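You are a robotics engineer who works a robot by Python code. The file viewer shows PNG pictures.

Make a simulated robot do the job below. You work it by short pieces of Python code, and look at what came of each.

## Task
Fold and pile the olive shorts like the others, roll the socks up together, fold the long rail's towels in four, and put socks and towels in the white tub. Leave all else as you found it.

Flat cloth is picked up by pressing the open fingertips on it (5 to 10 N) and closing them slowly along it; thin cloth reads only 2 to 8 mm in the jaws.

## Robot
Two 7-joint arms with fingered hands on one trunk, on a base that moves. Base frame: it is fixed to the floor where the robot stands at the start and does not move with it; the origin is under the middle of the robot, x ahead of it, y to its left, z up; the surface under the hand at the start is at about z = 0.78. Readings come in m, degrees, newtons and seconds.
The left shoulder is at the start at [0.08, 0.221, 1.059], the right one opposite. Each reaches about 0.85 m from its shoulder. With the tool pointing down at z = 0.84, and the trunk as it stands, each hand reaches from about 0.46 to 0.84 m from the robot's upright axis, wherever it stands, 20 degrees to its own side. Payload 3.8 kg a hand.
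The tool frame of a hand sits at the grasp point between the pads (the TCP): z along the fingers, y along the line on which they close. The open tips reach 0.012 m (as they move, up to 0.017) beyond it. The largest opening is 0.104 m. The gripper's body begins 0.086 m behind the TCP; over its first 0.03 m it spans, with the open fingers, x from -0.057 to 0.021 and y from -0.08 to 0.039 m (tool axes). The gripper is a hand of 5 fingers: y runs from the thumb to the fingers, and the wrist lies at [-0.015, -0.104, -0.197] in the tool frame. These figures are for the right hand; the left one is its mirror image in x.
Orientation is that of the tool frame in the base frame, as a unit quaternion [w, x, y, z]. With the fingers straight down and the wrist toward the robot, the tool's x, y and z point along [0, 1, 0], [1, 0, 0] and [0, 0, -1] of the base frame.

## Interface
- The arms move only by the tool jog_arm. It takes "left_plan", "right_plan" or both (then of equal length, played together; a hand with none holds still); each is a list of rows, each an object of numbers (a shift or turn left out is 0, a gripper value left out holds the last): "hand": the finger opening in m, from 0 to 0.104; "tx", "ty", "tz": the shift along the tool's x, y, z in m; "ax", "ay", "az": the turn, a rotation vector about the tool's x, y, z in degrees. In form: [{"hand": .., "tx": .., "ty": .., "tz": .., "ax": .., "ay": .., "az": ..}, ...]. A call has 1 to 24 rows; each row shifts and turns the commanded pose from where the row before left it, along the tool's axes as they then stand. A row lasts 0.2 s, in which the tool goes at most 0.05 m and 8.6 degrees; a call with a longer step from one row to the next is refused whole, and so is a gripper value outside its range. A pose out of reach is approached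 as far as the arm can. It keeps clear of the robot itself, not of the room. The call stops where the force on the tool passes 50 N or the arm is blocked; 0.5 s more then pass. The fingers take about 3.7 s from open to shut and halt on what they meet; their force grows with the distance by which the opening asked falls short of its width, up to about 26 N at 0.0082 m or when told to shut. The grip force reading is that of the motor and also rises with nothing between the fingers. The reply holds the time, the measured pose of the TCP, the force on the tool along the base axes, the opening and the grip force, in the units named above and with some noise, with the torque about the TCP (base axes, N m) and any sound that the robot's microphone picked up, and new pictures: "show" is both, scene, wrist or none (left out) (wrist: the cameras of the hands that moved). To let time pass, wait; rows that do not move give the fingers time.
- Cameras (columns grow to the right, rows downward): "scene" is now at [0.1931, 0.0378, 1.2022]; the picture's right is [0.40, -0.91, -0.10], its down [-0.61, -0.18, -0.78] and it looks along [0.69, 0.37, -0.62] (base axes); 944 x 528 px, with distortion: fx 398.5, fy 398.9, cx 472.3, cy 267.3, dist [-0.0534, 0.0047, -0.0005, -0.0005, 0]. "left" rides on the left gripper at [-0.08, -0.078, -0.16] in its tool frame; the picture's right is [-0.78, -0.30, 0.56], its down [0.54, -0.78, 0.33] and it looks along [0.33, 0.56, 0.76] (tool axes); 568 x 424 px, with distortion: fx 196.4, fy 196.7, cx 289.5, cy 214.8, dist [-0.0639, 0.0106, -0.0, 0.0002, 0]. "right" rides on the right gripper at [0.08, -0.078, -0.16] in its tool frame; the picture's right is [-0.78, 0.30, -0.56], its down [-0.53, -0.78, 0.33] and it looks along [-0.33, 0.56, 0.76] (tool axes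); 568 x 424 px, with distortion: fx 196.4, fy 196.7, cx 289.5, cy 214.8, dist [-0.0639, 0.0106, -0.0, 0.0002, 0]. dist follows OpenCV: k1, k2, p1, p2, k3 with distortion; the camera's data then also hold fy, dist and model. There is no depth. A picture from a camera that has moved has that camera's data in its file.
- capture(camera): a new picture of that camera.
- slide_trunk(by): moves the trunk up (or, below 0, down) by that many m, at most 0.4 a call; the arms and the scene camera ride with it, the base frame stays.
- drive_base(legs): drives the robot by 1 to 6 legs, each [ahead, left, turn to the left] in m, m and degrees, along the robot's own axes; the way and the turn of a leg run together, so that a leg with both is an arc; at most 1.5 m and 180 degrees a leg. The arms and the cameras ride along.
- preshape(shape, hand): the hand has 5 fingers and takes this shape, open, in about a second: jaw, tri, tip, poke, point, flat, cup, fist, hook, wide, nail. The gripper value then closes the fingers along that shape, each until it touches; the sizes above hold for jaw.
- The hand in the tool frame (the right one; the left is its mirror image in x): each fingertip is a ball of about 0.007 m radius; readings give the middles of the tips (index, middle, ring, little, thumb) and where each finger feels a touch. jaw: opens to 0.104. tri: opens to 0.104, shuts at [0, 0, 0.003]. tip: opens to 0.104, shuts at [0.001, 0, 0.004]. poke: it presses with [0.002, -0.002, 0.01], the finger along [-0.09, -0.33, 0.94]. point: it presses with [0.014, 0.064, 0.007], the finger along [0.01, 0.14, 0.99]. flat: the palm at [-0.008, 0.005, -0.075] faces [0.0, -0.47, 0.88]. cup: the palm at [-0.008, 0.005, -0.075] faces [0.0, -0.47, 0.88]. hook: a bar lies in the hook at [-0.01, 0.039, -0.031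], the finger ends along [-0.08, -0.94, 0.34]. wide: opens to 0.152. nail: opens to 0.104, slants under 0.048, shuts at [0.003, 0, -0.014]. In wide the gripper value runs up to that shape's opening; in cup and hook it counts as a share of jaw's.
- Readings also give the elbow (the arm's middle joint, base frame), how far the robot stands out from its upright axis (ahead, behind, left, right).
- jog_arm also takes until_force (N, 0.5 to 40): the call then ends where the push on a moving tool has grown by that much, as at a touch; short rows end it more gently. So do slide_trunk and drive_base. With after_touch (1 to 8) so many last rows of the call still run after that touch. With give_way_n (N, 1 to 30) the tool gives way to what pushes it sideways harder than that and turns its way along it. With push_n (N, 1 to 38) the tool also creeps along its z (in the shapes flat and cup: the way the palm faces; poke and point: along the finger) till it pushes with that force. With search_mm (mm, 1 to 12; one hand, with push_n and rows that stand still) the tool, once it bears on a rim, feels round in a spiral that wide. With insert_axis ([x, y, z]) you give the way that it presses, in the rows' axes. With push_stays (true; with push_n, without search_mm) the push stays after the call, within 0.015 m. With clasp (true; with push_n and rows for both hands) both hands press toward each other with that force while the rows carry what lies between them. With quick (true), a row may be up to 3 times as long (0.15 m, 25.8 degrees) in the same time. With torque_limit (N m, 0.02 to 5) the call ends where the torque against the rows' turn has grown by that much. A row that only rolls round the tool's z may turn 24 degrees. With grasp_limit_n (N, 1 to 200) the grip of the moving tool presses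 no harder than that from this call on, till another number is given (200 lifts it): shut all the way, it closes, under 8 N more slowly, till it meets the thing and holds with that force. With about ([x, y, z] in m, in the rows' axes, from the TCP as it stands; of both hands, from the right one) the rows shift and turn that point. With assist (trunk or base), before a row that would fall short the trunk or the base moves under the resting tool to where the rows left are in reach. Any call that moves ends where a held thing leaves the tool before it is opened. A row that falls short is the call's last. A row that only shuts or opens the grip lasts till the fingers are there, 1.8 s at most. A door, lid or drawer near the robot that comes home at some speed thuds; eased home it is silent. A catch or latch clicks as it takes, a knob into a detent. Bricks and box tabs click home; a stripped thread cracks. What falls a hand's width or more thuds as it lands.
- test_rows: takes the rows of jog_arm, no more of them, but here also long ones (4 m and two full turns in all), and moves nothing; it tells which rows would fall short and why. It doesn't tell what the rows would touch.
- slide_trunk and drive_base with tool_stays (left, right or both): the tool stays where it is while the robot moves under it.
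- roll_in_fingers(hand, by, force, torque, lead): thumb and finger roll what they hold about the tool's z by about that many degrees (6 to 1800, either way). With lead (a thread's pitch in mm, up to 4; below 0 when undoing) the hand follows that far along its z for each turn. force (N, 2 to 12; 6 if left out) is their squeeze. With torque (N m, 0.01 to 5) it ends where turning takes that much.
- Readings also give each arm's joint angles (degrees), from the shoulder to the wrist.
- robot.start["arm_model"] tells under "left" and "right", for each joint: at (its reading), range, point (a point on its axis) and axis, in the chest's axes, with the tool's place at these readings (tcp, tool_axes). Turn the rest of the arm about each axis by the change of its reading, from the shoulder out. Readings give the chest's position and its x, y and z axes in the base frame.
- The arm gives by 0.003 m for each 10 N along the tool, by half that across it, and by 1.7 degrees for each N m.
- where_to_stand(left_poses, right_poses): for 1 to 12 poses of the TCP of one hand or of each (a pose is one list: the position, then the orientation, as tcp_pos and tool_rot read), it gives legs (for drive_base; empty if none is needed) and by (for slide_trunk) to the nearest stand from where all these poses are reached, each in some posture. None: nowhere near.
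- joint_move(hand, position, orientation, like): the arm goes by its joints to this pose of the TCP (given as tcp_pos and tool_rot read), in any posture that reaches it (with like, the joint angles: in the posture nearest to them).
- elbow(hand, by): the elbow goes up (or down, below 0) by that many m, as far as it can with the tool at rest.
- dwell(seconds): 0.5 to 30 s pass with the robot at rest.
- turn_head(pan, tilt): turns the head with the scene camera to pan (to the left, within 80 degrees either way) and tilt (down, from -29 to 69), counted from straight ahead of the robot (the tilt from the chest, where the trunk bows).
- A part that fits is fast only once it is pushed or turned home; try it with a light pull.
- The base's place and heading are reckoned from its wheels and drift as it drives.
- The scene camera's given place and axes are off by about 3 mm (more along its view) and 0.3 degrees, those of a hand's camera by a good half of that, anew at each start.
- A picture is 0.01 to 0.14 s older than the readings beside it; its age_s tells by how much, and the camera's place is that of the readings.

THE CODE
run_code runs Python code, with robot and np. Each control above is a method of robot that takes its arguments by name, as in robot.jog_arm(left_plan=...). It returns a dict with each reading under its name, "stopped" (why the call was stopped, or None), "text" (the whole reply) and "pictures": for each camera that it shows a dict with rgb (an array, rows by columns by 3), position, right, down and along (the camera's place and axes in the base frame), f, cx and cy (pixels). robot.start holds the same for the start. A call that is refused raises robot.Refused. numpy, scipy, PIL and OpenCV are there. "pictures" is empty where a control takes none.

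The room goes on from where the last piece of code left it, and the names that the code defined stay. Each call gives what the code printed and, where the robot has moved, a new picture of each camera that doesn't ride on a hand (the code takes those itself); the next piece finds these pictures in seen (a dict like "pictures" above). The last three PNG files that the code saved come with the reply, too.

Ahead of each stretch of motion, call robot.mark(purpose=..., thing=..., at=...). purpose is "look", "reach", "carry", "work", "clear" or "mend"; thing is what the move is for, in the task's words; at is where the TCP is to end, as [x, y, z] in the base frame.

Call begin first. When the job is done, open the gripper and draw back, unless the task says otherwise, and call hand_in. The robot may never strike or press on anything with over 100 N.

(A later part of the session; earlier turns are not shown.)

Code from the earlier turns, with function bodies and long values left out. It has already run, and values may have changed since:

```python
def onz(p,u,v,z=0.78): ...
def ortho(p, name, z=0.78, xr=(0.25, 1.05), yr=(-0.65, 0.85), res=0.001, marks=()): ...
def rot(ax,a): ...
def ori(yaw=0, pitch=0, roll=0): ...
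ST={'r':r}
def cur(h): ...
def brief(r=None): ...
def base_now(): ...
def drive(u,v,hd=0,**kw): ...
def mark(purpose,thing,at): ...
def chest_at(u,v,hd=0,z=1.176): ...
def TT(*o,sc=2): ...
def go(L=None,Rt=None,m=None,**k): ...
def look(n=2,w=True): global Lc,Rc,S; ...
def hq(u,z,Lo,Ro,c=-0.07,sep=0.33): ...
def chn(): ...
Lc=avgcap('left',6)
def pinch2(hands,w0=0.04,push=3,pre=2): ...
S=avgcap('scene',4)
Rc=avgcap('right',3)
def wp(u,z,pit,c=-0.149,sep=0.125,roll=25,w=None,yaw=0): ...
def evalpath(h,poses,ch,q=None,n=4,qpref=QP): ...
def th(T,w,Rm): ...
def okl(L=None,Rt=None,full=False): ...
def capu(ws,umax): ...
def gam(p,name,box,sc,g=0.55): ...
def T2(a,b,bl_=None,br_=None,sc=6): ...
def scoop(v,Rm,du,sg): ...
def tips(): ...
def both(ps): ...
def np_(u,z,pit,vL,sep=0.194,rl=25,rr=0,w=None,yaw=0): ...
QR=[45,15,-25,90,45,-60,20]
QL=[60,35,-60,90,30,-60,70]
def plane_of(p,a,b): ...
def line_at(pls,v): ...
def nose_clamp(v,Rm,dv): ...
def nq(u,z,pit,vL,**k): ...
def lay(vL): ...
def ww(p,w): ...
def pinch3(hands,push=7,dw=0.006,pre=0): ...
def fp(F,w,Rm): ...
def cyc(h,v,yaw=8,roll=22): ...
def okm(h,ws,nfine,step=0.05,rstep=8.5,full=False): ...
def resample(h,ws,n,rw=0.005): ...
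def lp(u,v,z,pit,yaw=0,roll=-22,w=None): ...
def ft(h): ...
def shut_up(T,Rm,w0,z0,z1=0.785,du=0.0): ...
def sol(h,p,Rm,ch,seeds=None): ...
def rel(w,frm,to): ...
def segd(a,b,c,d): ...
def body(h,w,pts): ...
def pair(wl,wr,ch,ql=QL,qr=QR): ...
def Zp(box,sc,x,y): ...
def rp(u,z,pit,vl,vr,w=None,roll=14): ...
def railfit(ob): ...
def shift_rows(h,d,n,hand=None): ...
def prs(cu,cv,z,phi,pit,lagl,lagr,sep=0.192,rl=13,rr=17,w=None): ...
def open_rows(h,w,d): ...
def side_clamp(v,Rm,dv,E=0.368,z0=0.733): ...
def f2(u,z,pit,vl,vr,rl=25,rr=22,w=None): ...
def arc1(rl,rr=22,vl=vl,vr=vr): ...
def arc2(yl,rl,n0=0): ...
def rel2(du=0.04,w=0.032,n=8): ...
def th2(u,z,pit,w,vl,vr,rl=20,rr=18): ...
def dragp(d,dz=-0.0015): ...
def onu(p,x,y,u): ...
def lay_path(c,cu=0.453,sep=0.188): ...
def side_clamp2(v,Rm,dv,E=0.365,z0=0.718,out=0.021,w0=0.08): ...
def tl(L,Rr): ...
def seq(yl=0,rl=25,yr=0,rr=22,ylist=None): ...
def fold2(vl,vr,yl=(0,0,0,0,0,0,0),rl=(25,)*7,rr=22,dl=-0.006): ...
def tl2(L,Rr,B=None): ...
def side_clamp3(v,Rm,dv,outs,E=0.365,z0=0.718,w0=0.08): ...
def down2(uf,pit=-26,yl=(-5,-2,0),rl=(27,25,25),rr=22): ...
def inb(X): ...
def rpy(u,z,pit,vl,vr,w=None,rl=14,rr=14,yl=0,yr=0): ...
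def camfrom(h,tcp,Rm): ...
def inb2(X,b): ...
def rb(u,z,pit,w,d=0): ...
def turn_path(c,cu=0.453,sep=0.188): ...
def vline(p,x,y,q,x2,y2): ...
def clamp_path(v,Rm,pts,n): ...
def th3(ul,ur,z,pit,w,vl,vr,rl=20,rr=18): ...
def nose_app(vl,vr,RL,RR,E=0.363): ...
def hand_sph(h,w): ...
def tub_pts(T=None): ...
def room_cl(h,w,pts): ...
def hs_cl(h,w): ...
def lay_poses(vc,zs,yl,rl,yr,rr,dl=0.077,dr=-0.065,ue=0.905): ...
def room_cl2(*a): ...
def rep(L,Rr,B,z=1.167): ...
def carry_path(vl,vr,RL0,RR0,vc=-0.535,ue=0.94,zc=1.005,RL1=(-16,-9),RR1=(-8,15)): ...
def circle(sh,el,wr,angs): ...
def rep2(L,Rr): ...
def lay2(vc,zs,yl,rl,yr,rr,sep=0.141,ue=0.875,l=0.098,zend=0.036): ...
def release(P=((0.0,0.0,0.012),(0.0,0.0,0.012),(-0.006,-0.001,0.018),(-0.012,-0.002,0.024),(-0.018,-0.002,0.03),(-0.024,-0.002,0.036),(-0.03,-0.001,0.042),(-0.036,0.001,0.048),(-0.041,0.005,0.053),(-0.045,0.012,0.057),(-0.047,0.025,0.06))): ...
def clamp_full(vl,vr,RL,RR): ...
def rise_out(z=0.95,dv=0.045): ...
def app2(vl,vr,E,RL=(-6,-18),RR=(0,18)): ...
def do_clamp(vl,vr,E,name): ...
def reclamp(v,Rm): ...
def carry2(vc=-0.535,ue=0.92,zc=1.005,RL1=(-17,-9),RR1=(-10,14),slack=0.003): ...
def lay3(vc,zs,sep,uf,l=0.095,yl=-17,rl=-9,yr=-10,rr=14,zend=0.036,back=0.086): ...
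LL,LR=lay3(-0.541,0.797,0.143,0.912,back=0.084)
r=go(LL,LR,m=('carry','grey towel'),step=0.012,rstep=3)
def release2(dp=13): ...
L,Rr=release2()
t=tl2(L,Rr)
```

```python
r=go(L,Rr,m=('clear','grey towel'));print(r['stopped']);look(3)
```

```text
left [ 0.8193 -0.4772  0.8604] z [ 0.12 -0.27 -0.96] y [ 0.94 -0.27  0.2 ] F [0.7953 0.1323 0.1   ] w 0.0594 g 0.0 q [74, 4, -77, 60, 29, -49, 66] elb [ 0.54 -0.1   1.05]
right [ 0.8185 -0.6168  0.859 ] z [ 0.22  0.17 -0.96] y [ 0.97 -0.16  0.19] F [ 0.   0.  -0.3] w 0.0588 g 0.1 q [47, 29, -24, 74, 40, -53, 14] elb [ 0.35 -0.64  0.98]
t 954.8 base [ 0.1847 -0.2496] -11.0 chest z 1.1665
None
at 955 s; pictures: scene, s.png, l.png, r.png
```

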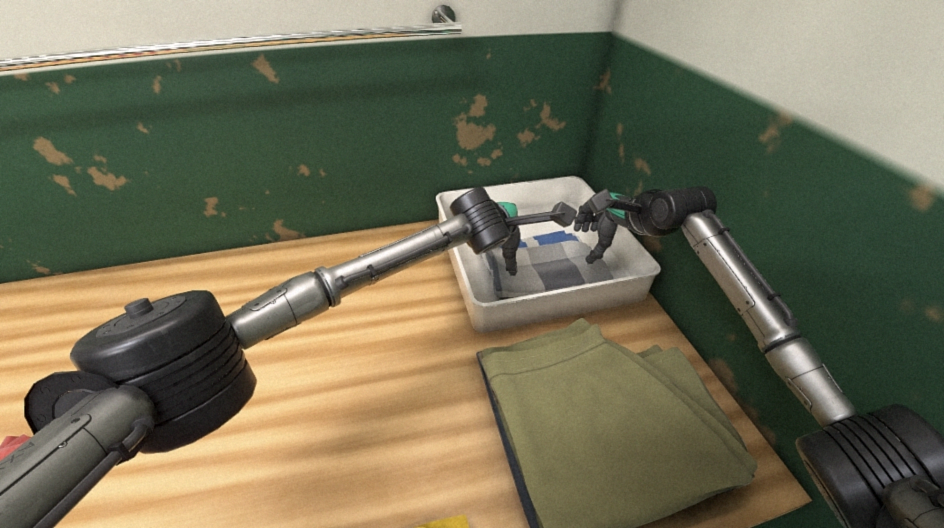

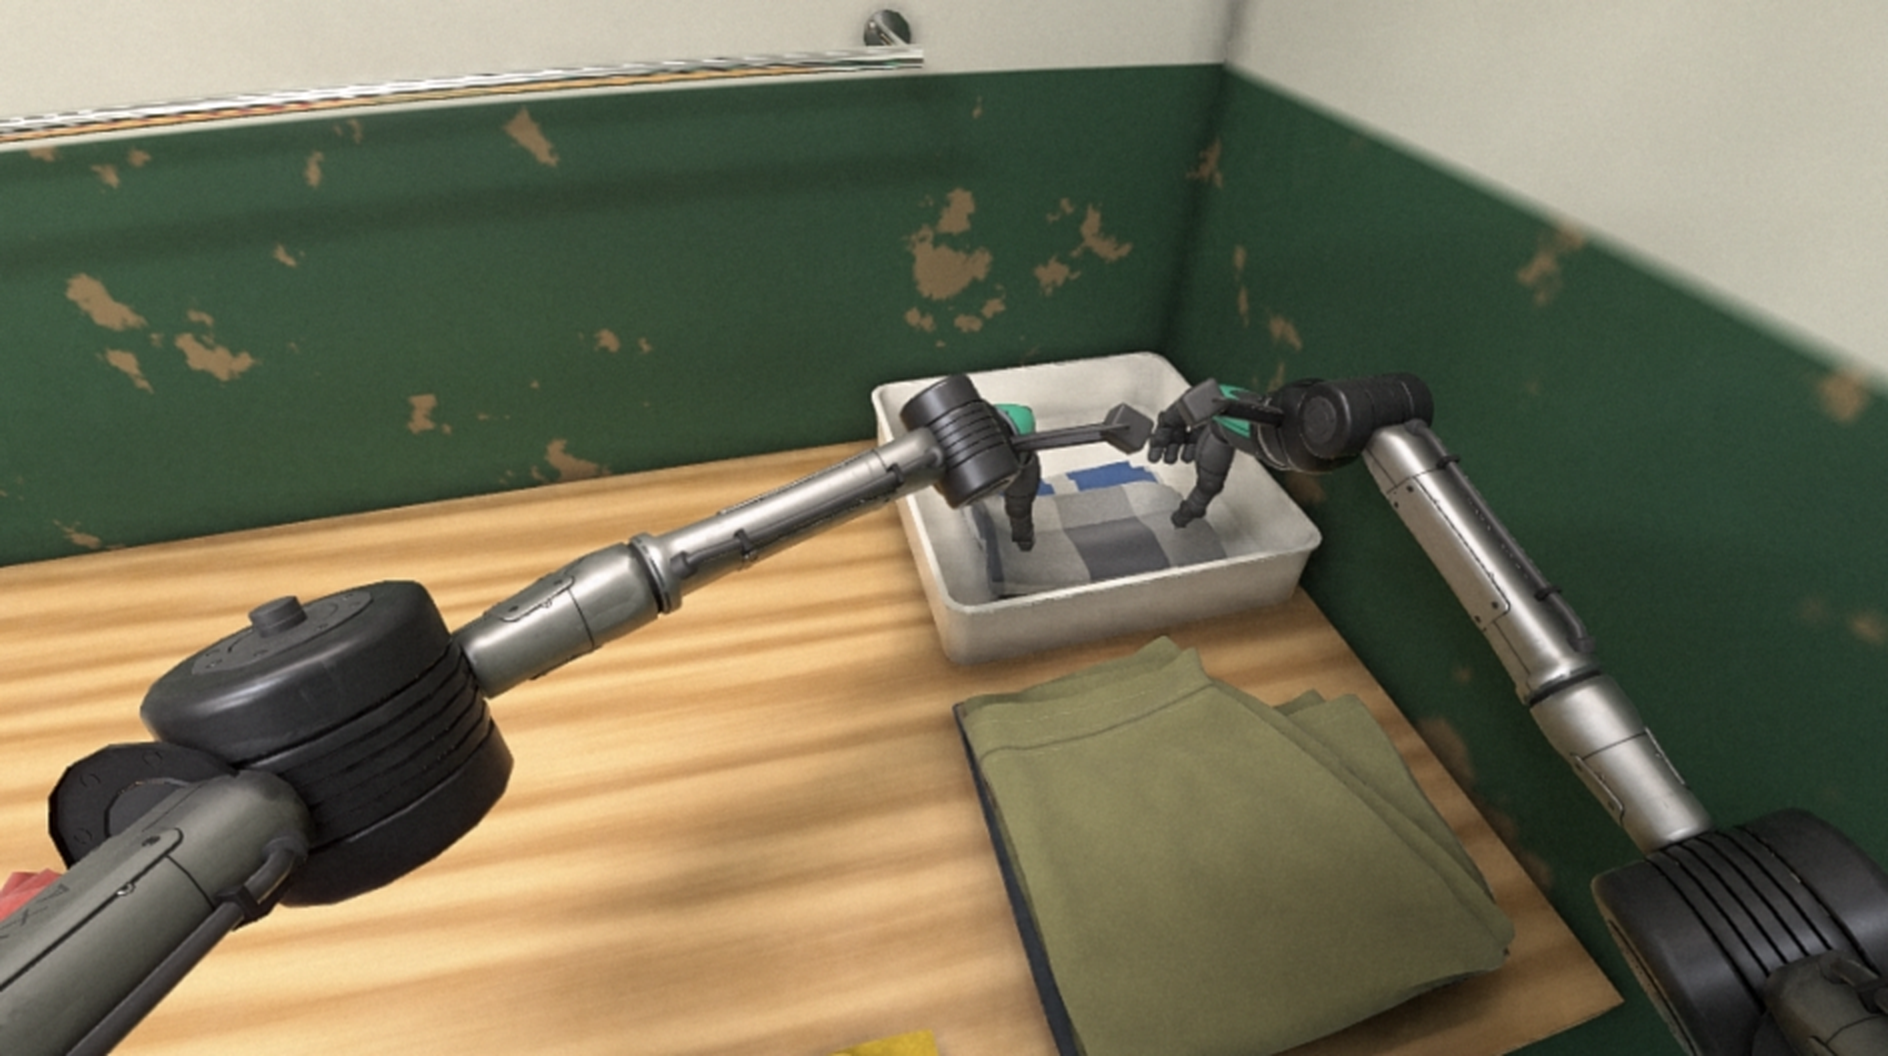

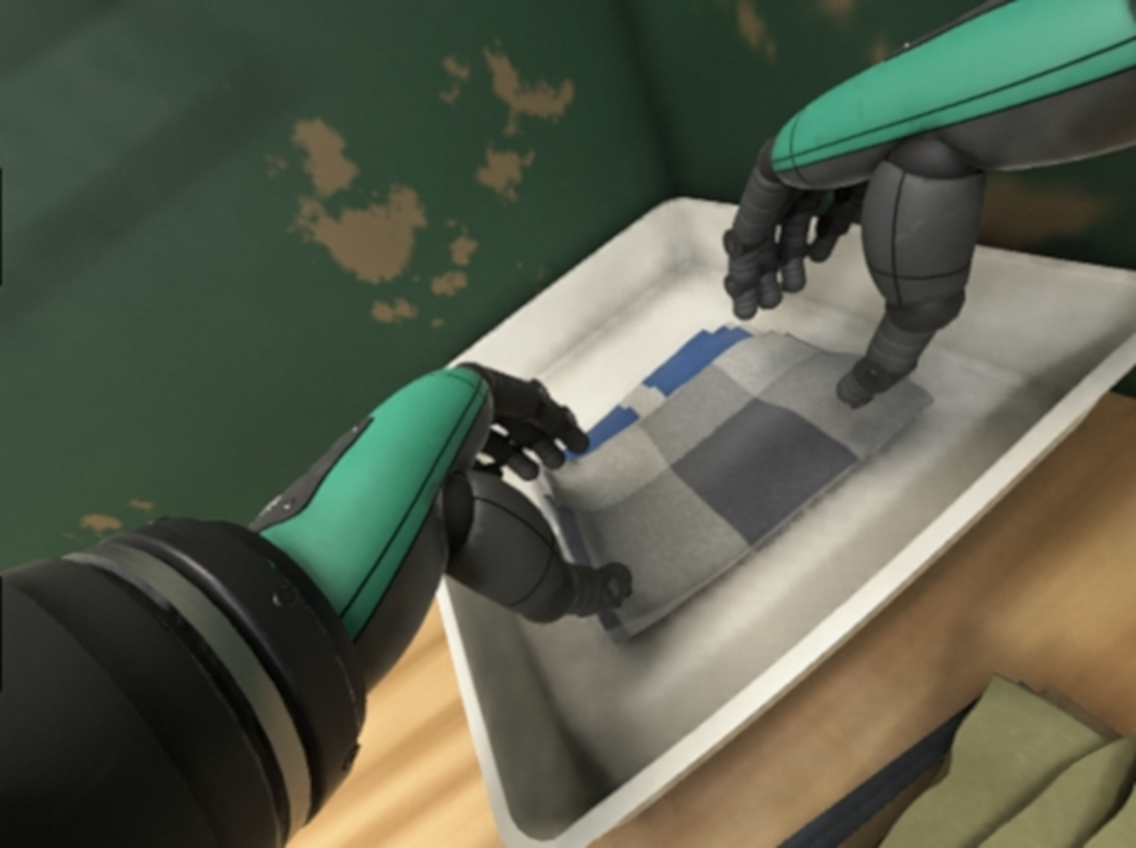

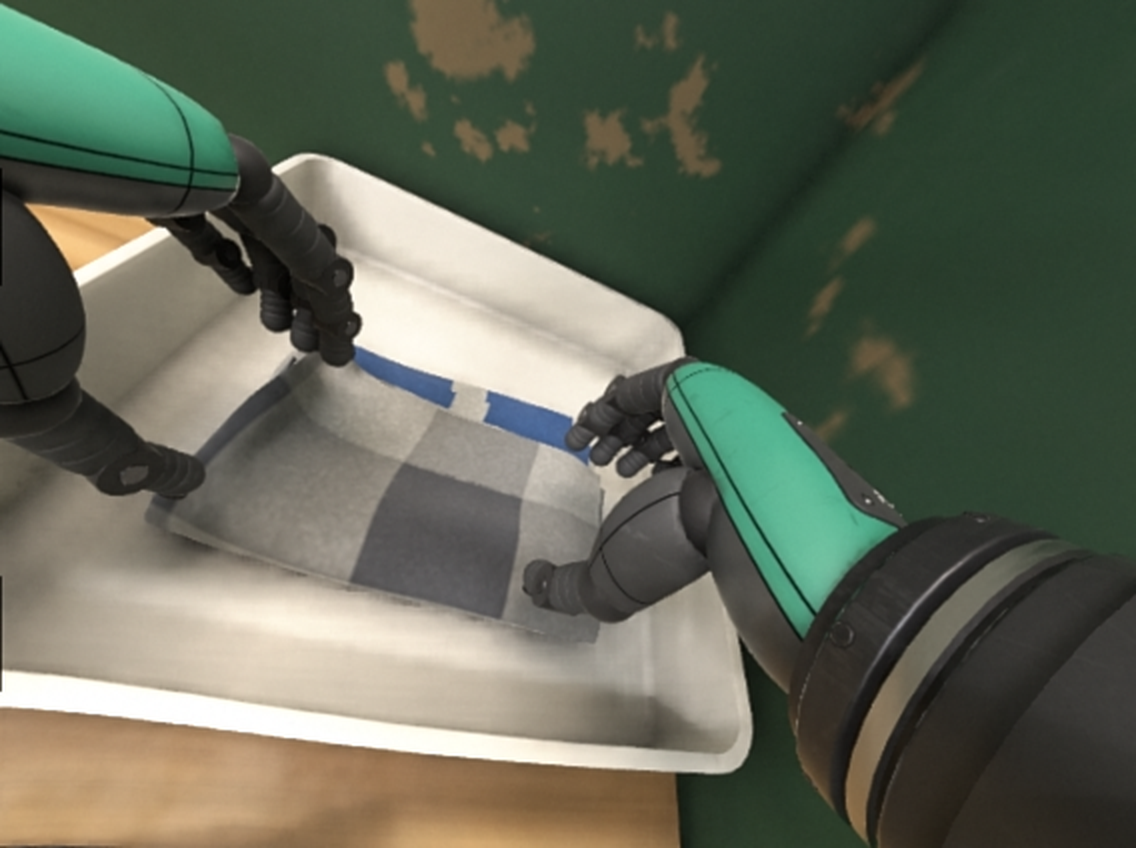

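```python
TT((Lc,622,641),(Rc,147,518));TT((Lc,934,401),(Rc,596,641));TT((Lc,752,543),(Rc,353,580));TT((Lc,671,467),(Rc,402,462));TT((Lc,755,399),(Rc,522,498));TT((Lc,638,421),(Rc,440,408));TT((Lc,712,366),(Rc,540,443));TT((Lc,645,385),(Rc,488,391))
BY=(-0.11,-0.005,-15.5)
L,Rr=clamp_full(-0.11,-0.256,(-6,-18),(0,18));ch=chest_at(*BY,1.167)
for h,W,qp in(('left',L,QL),('right',Rr,QR)):
    s=rel(cur(h),base_now(),BY);s=(s[0]+np.array([0,0,0.1]),s[1])
    x=evalpath(h,[s]+W,ch,q=np.array(ST['r'][h+'_joint angles'],float),qpref=qp);print('  ',x[:4],x[4][3:5])
L,Rr=rise_out();rep2(L,Rr)
```

```text
[ 0.7777 -0.4478  0.808 ] [[-0.3, -0.4], [-0.2, 0.6]]
   [ 0.7741 -0.6666  0.793 ] [[-0.6, -0.2], [0.1, 0.6]]
   [ 0.7769 -0.5326  0.7999] [[0.2, 0.2], [0.1, -0.3]]
   [ 0.8463 -0.5314  0.7999] [[0.0, 0.0], [0.0, -0.0]]
   [ 0.8521 -0.6084  0.7918] [[-0.1, -0.1], [-0.0, 0.1]]
   [ 0.8958 -0.5392  0.7991] [[0.2, 0.2], [0.1, -0.3]]
   [ 0.904  -0.615   0.7883] [[-0.3, -0.2], [-0.1, 0.4]]
   [ 0.928  -0.5661  0.7951] [[-0.6, -0.7], [-0.3, 1.0]]
   (np.float64(0.0), 26, -53, np.float64(0.12)) [[46, 28, -102, 90, -71, -86, 130], [47, 29, -104, 92, -70, -88, 128]]
   (np.float64(0.0), 30, 36, np.float64(-0.42)) [[8, 33, -34, 85, 23, 36, 13], [5, 34, -33, 88, 24, 35, 12]]
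[ 0.824 -0.469  0.905] e 0.0000 cl 0.017 (0.066, 0.162, 0.095) (0.064, 0.032, 0.092) sw 0.55 0.52 [ 77   8 -75  66  33 -54  65] [ 50  29 -25  77  39 -59  16] [ 0.36 -0.64  0.99]
[ 0.831 -0.432  0.95 ] e 0.0000 cl 0.028 (0.065, 0.175, 0.109) (0.082, 0.035, 0.083) sw 0.49 0.48 [ 70  19 -77  87  -7 -55  88] [ 36  30 -20  91  35 -32  14] [ 0.31 -0.64  0.95]
at 955 s; pictures: none, as the robot has not moved
```

```python
r=go(L,Rr,m=('clear','grey towel'),step=0.025)
if r and not r['stopped']:
    mark('reach','yellow towel',(0.36,-0.11,0.78))
    r=drive(*BY);print(r['stopped']);brief();look(4)
    ortho(S,'o1.png',0.778,(0.28,0.55),(-0.48,0.12),0.0004)
```

```text
left [ 0.83   -0.4322  0.9507] z [ 0.55 -0.33 -0.77] y [ 0.77 -0.16  0.62] F [ 0.6874  0.7053 -0.1   ] w 0.0773 g 0.1 q [71, 18, -78, 86, -7, -56, 88] elb [ 0.54 -0.03  1.04]
right [ 0.8297 -0.5723  0.9506] z [ 0.62  0.19 -0.76] y [ 0.78 -0.08  0.62] F [-0.2017  0.6077 -0.9   ] w 0.0764 g 0.1 q [36, 31, -19, 91, 37, -32, 13] elb [ 0.31 -0.64  0.95]
t 957.1 base [ 0.1847 -0.2496] -11.0 chest z 1.1663
None
left [ 0.5123 -0.2433  0.9513] z [ 0.52 -0.37 -0.77] y [ 0.76 -0.22  0.62] F [0.7568 0.8929 0.    ] w 0.0773 g 0.1 q [71, 18, -78, 86, -7, -56, 88] elb [0.26 0.19 1.04]
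right [ 0.5003 -0.3828  0.9516] z [ 0.63  0.14 -0.76] y [ 0.77 -0.15  0.62] F [-0.1773  0.3854 -0.9   ] w 0.0764 g 0.0 q [36, 31, -19, 91, 37, -32, 13] elb [-0.02 -0.4   0.95]
t 960.0 base [-0.1145 -0.006 ] -15.6 chest z 1.1662
at 960 s; pictures: scene, l.png, r.png, o1.png
```

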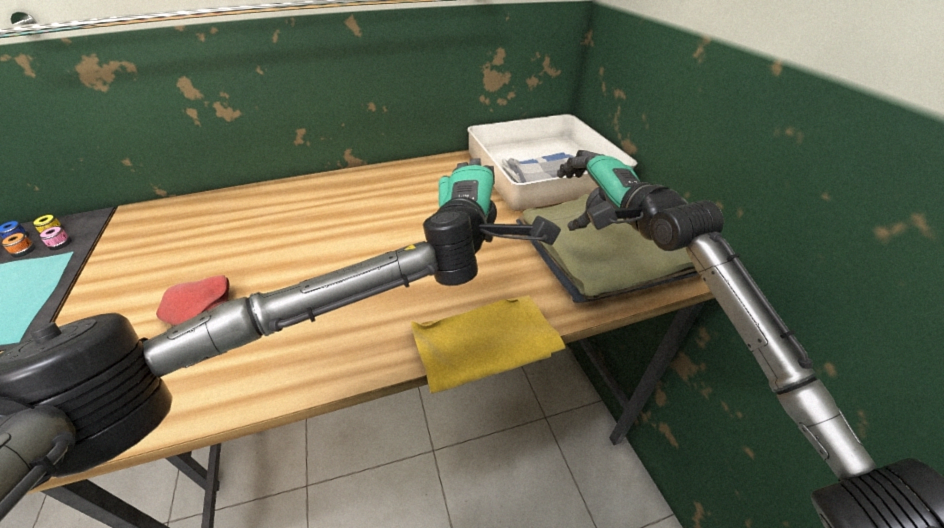

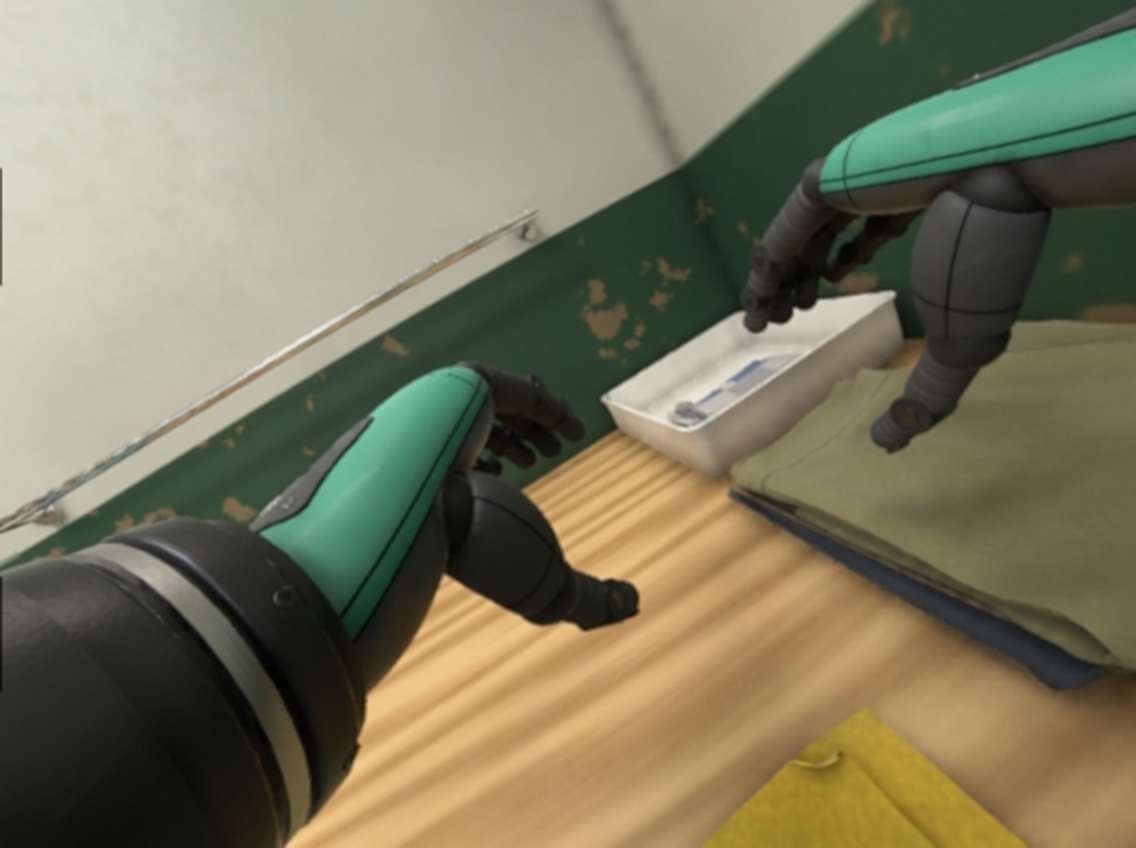

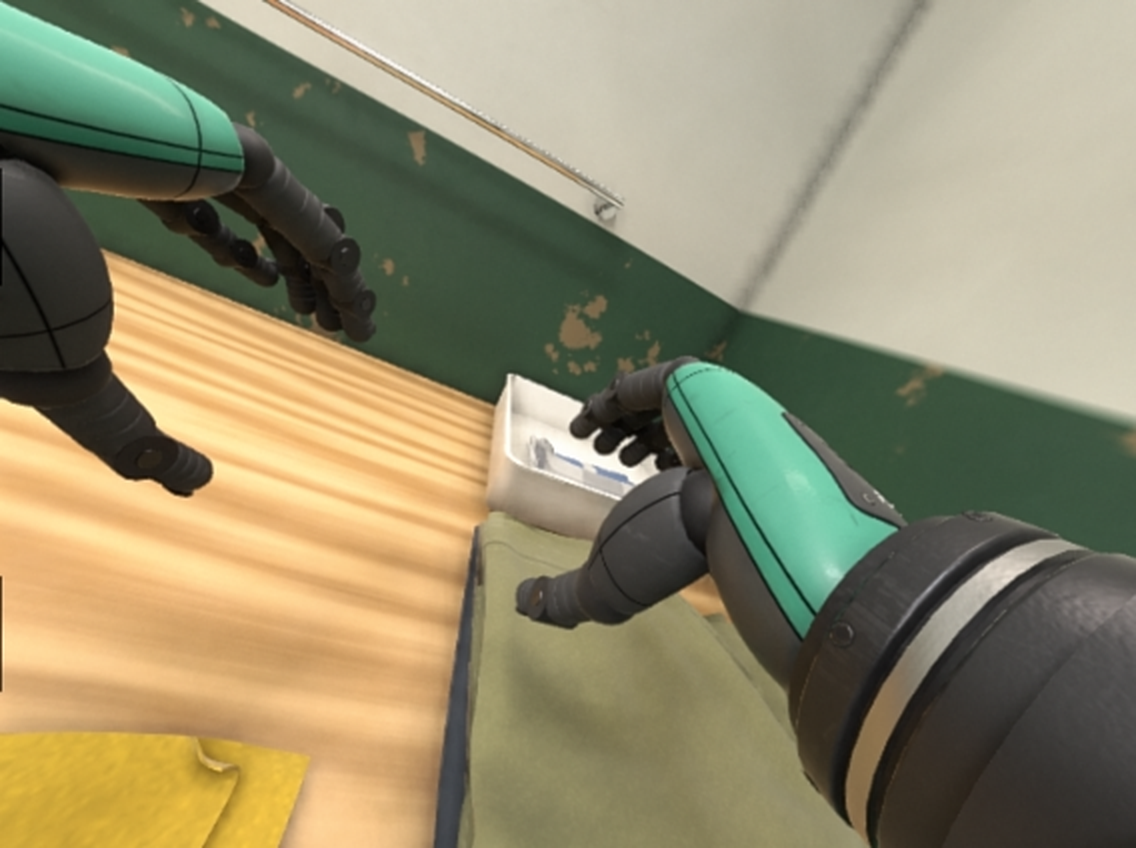

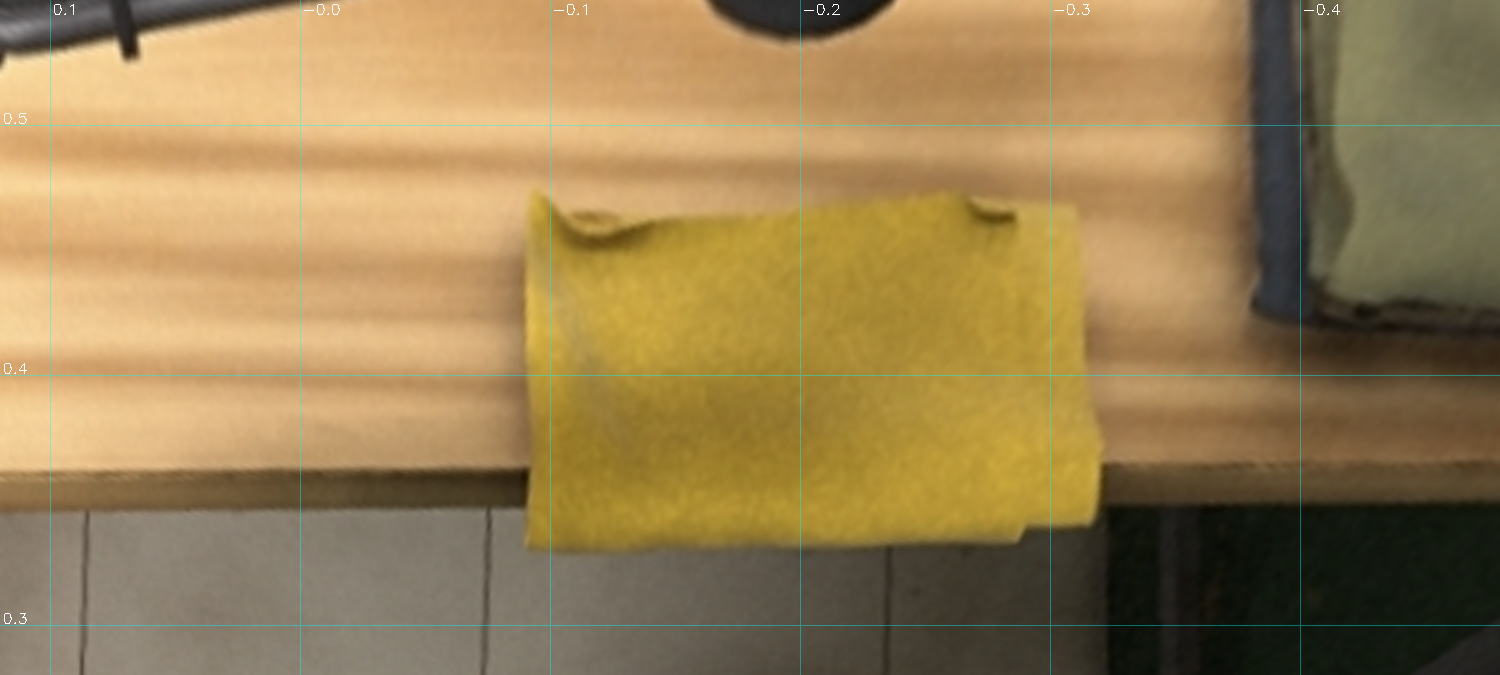

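```python
vl,vr,E=-0.117,-0.26,0.358
L,Rr=app2(vl,vr,E);RmL,RmR=L[-1][1],Rr[-1][1]
t=tl2(L,Rr);print(t);print([round(float(pair(a,b,chn())[3]),3) for a,b in zip(L,Rr)])
if 'every row' in t and 'short' not in t:
    r=go(L,Rr,m=('reach','yellow towel'),step=0.03,rstep=6)
    print(r['stopped']);print(ft('left')[[0,4]],ft('right')[[0,4]])
    look(3)
```

```text
every row is in reach
[0.039, 0.049, 0.056, 0.06, 0.06, 0.06, 0.06]
left [ 0.3633 -0.1183  0.7836] z [ 0.83 -0.4  -0.39] y [ 0.41 -0.04  0.91] F [ 0.708   1.3374 -0.4   ] w 0.0773 g 0.0 q [44, 27, -99, 89, -72, -84, 129] elb [0.17 0.26 0.94]
right [ 0.3624 -0.2614  0.7833] z [ 0.87  0.31 -0.39] y [ 0.41 -0.    0.91] F [-0.2711  0.4201 -1.3   ] w 0.0764 g 0.0 q [8, 32, -32, 84, 20, 36, 16] elb [-0.14 -0.37  0.9 ]
t 963.5 base [-0.1142 -0.0062] -15.6 chest z 1.1663
None
[[ 0.3827 -0.1273  0.8241]
 [ 0.3464 -0.1173  0.7408]] [[ 0.3827 -0.2543  0.8233]
 [ 0.3463 -0.2606  0.74  ]]
at 964 s; pictures: scene, s.png, l.png, r.png
```

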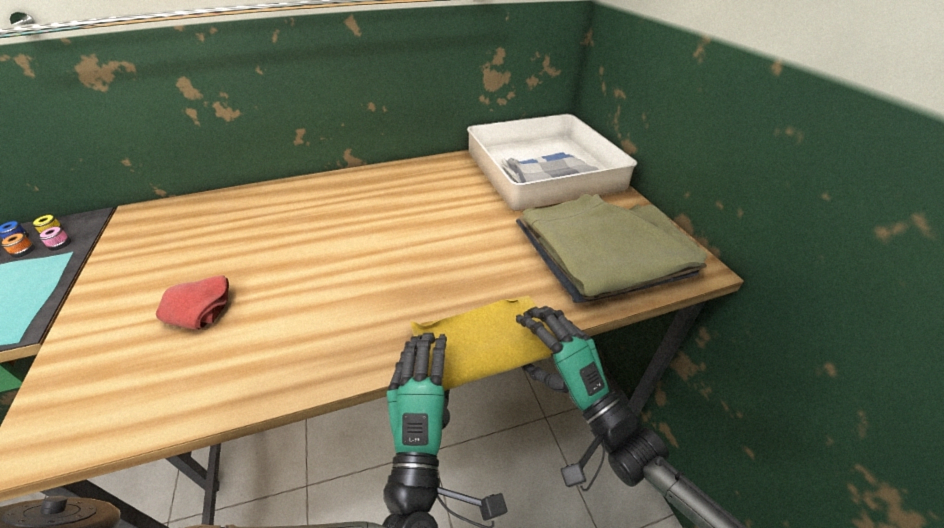

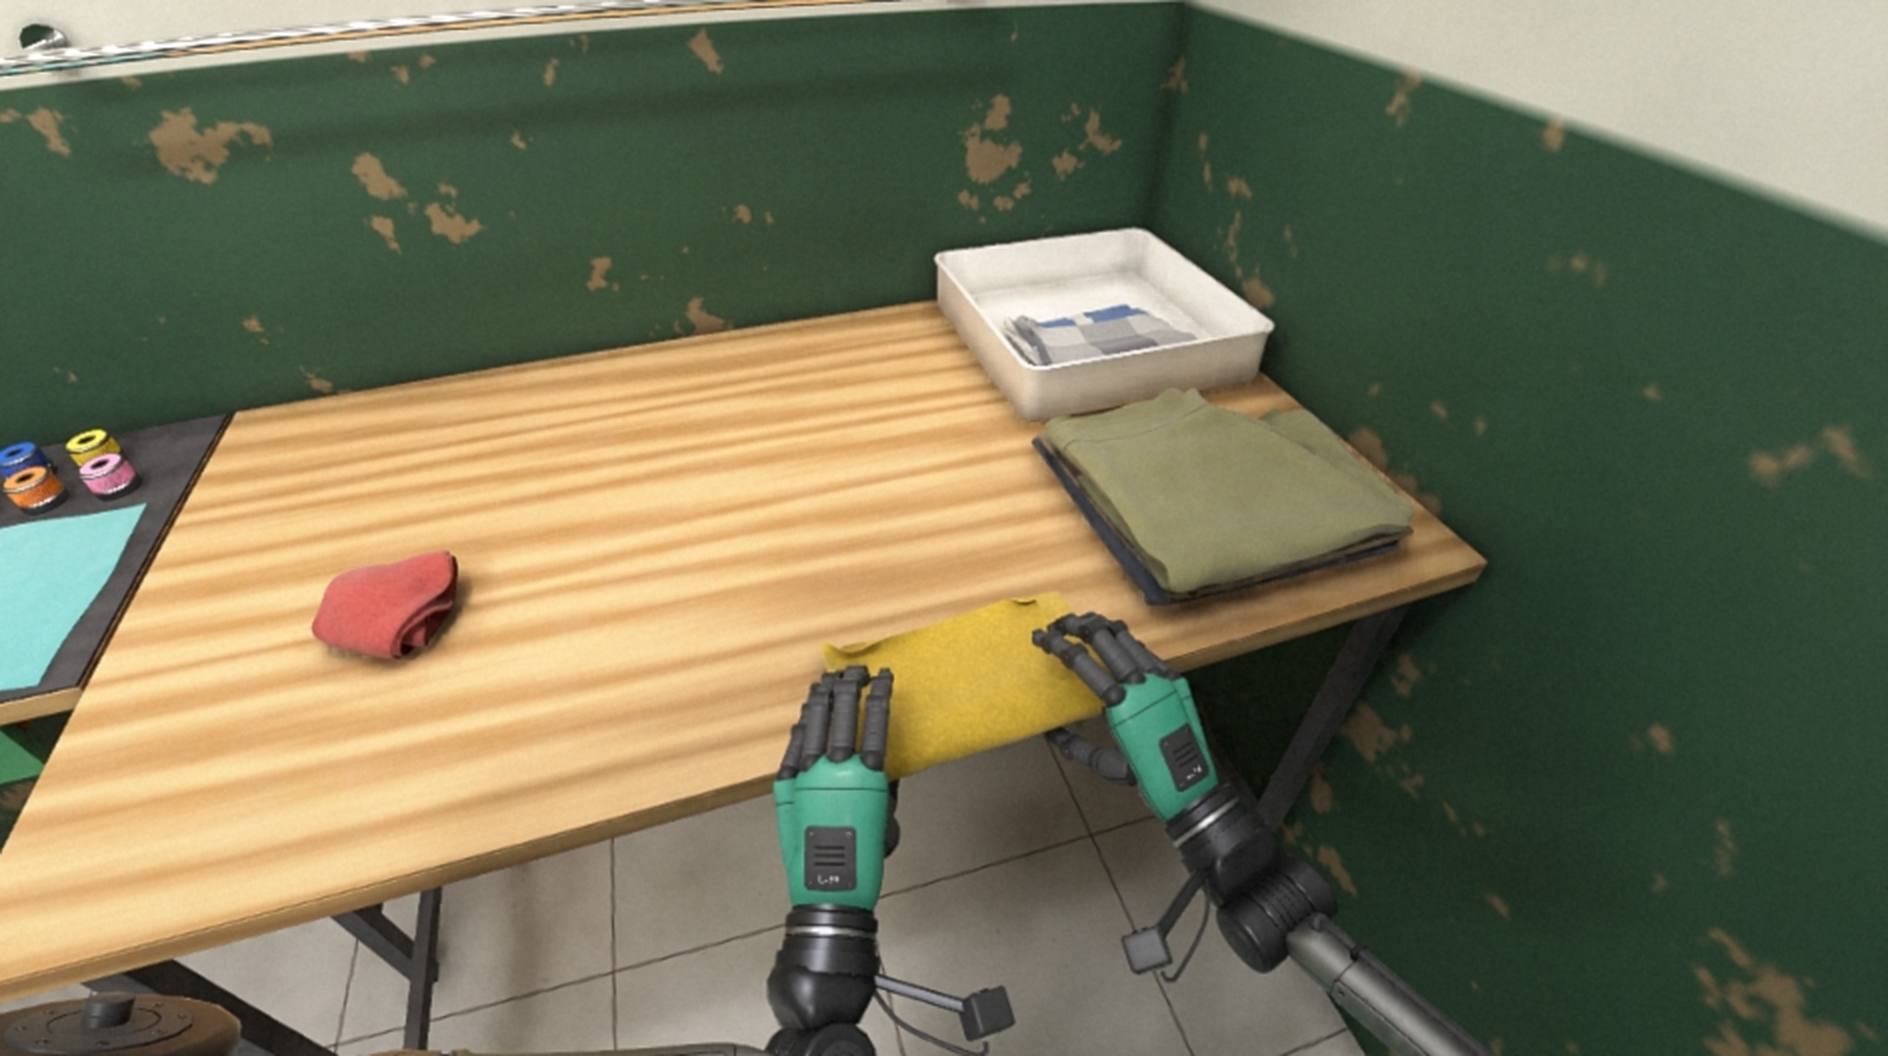

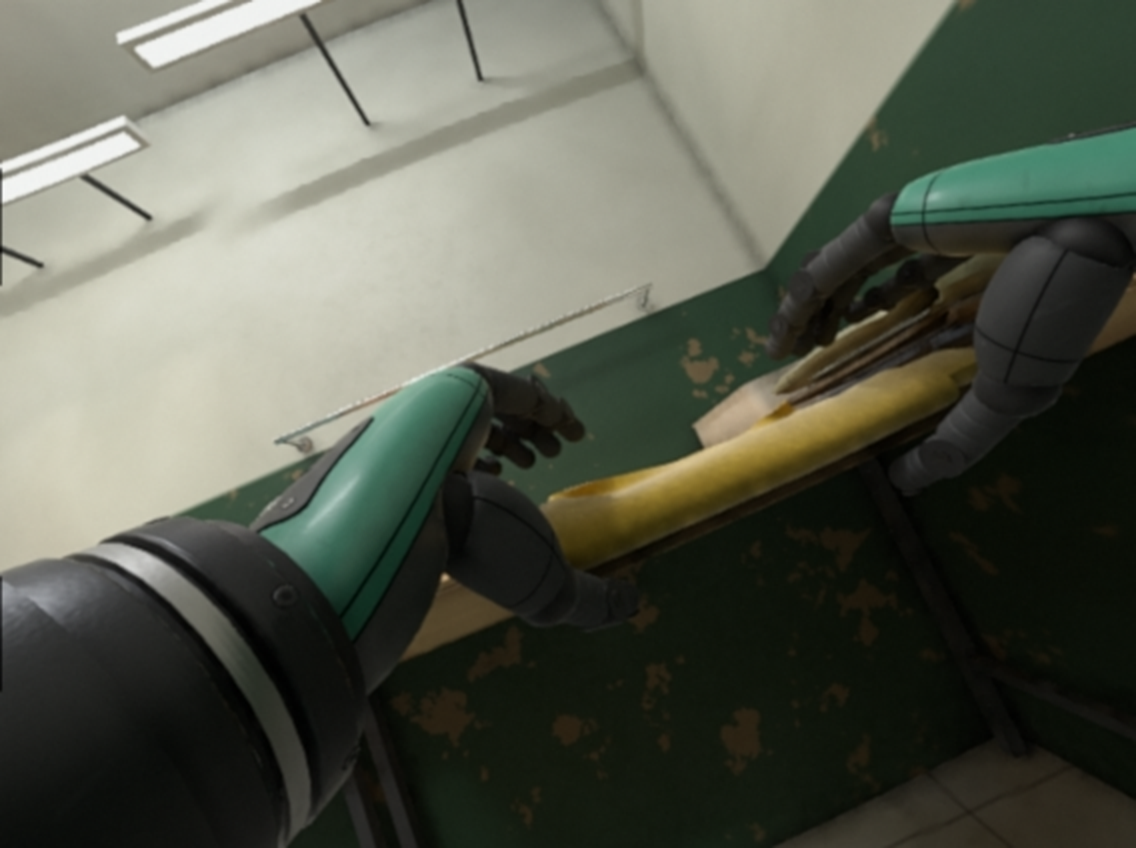

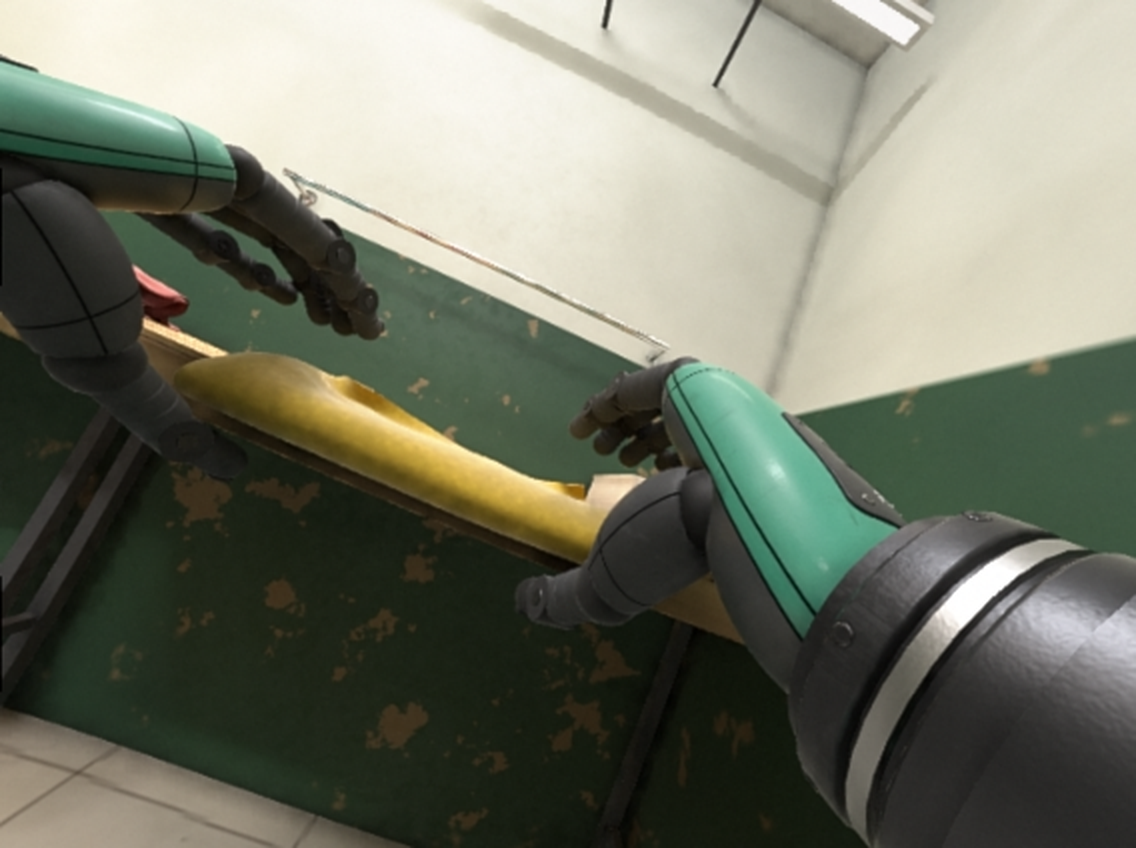

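```python
CP=[(0.346,0.741,0.076),(0.3465,0.755,0.057),(0.3475,0.767,0.038),(0.3495,0.776,0.019),(0.352,0.782,0.0)]
r=go(clamp_path(vl,RmL,CP,16),clamp_path(vr,RmR,CP,16),m=('reach','yellow towel'),grasp_limit_n=20)
print(r['stopped']);print(ft('left')[[0,1,4]],ft('right')[[0,1,4]]);look(3)
```

```text
left [ 0.3522 -0.1165  0.7906] z [ 0.83 -0.4  -0.39] y [ 0.41 -0.04  0.91] F [ 0.7671  1.209  -0.3   ] w 0.0062 g 20.0 q [43, 28, -99, 92, -73, -84, 127] elb [0.17 0.26 0.94]
right [ 0.3539 -0.2615  0.7911] z [ 0.87  0.31 -0.39] y [ 0.41 -0.    0.91] F [-0.2017  0.6077 -1.3   ] w 0.0062 g 20.0 q [5, 33, -31, 87, 20, 34, 15] elb [-0.15 -0.37  0.91]
t 969.2 base [-0.1141 -0.0062] -15.6 chest z 1.1663
None
[[ 0.3582 -0.1239  0.7998]
 [ 0.3626 -0.108   0.7968]
 [ 0.3496 -0.118   0.786 ]] [[ 0.3599 -0.2544  0.8005]
 [ 0.3641 -0.2707  0.7975]
 [ 0.3524 -0.2605  0.7876]]
at 969 s; pictures: scene, s.png, l.png, r.png
```

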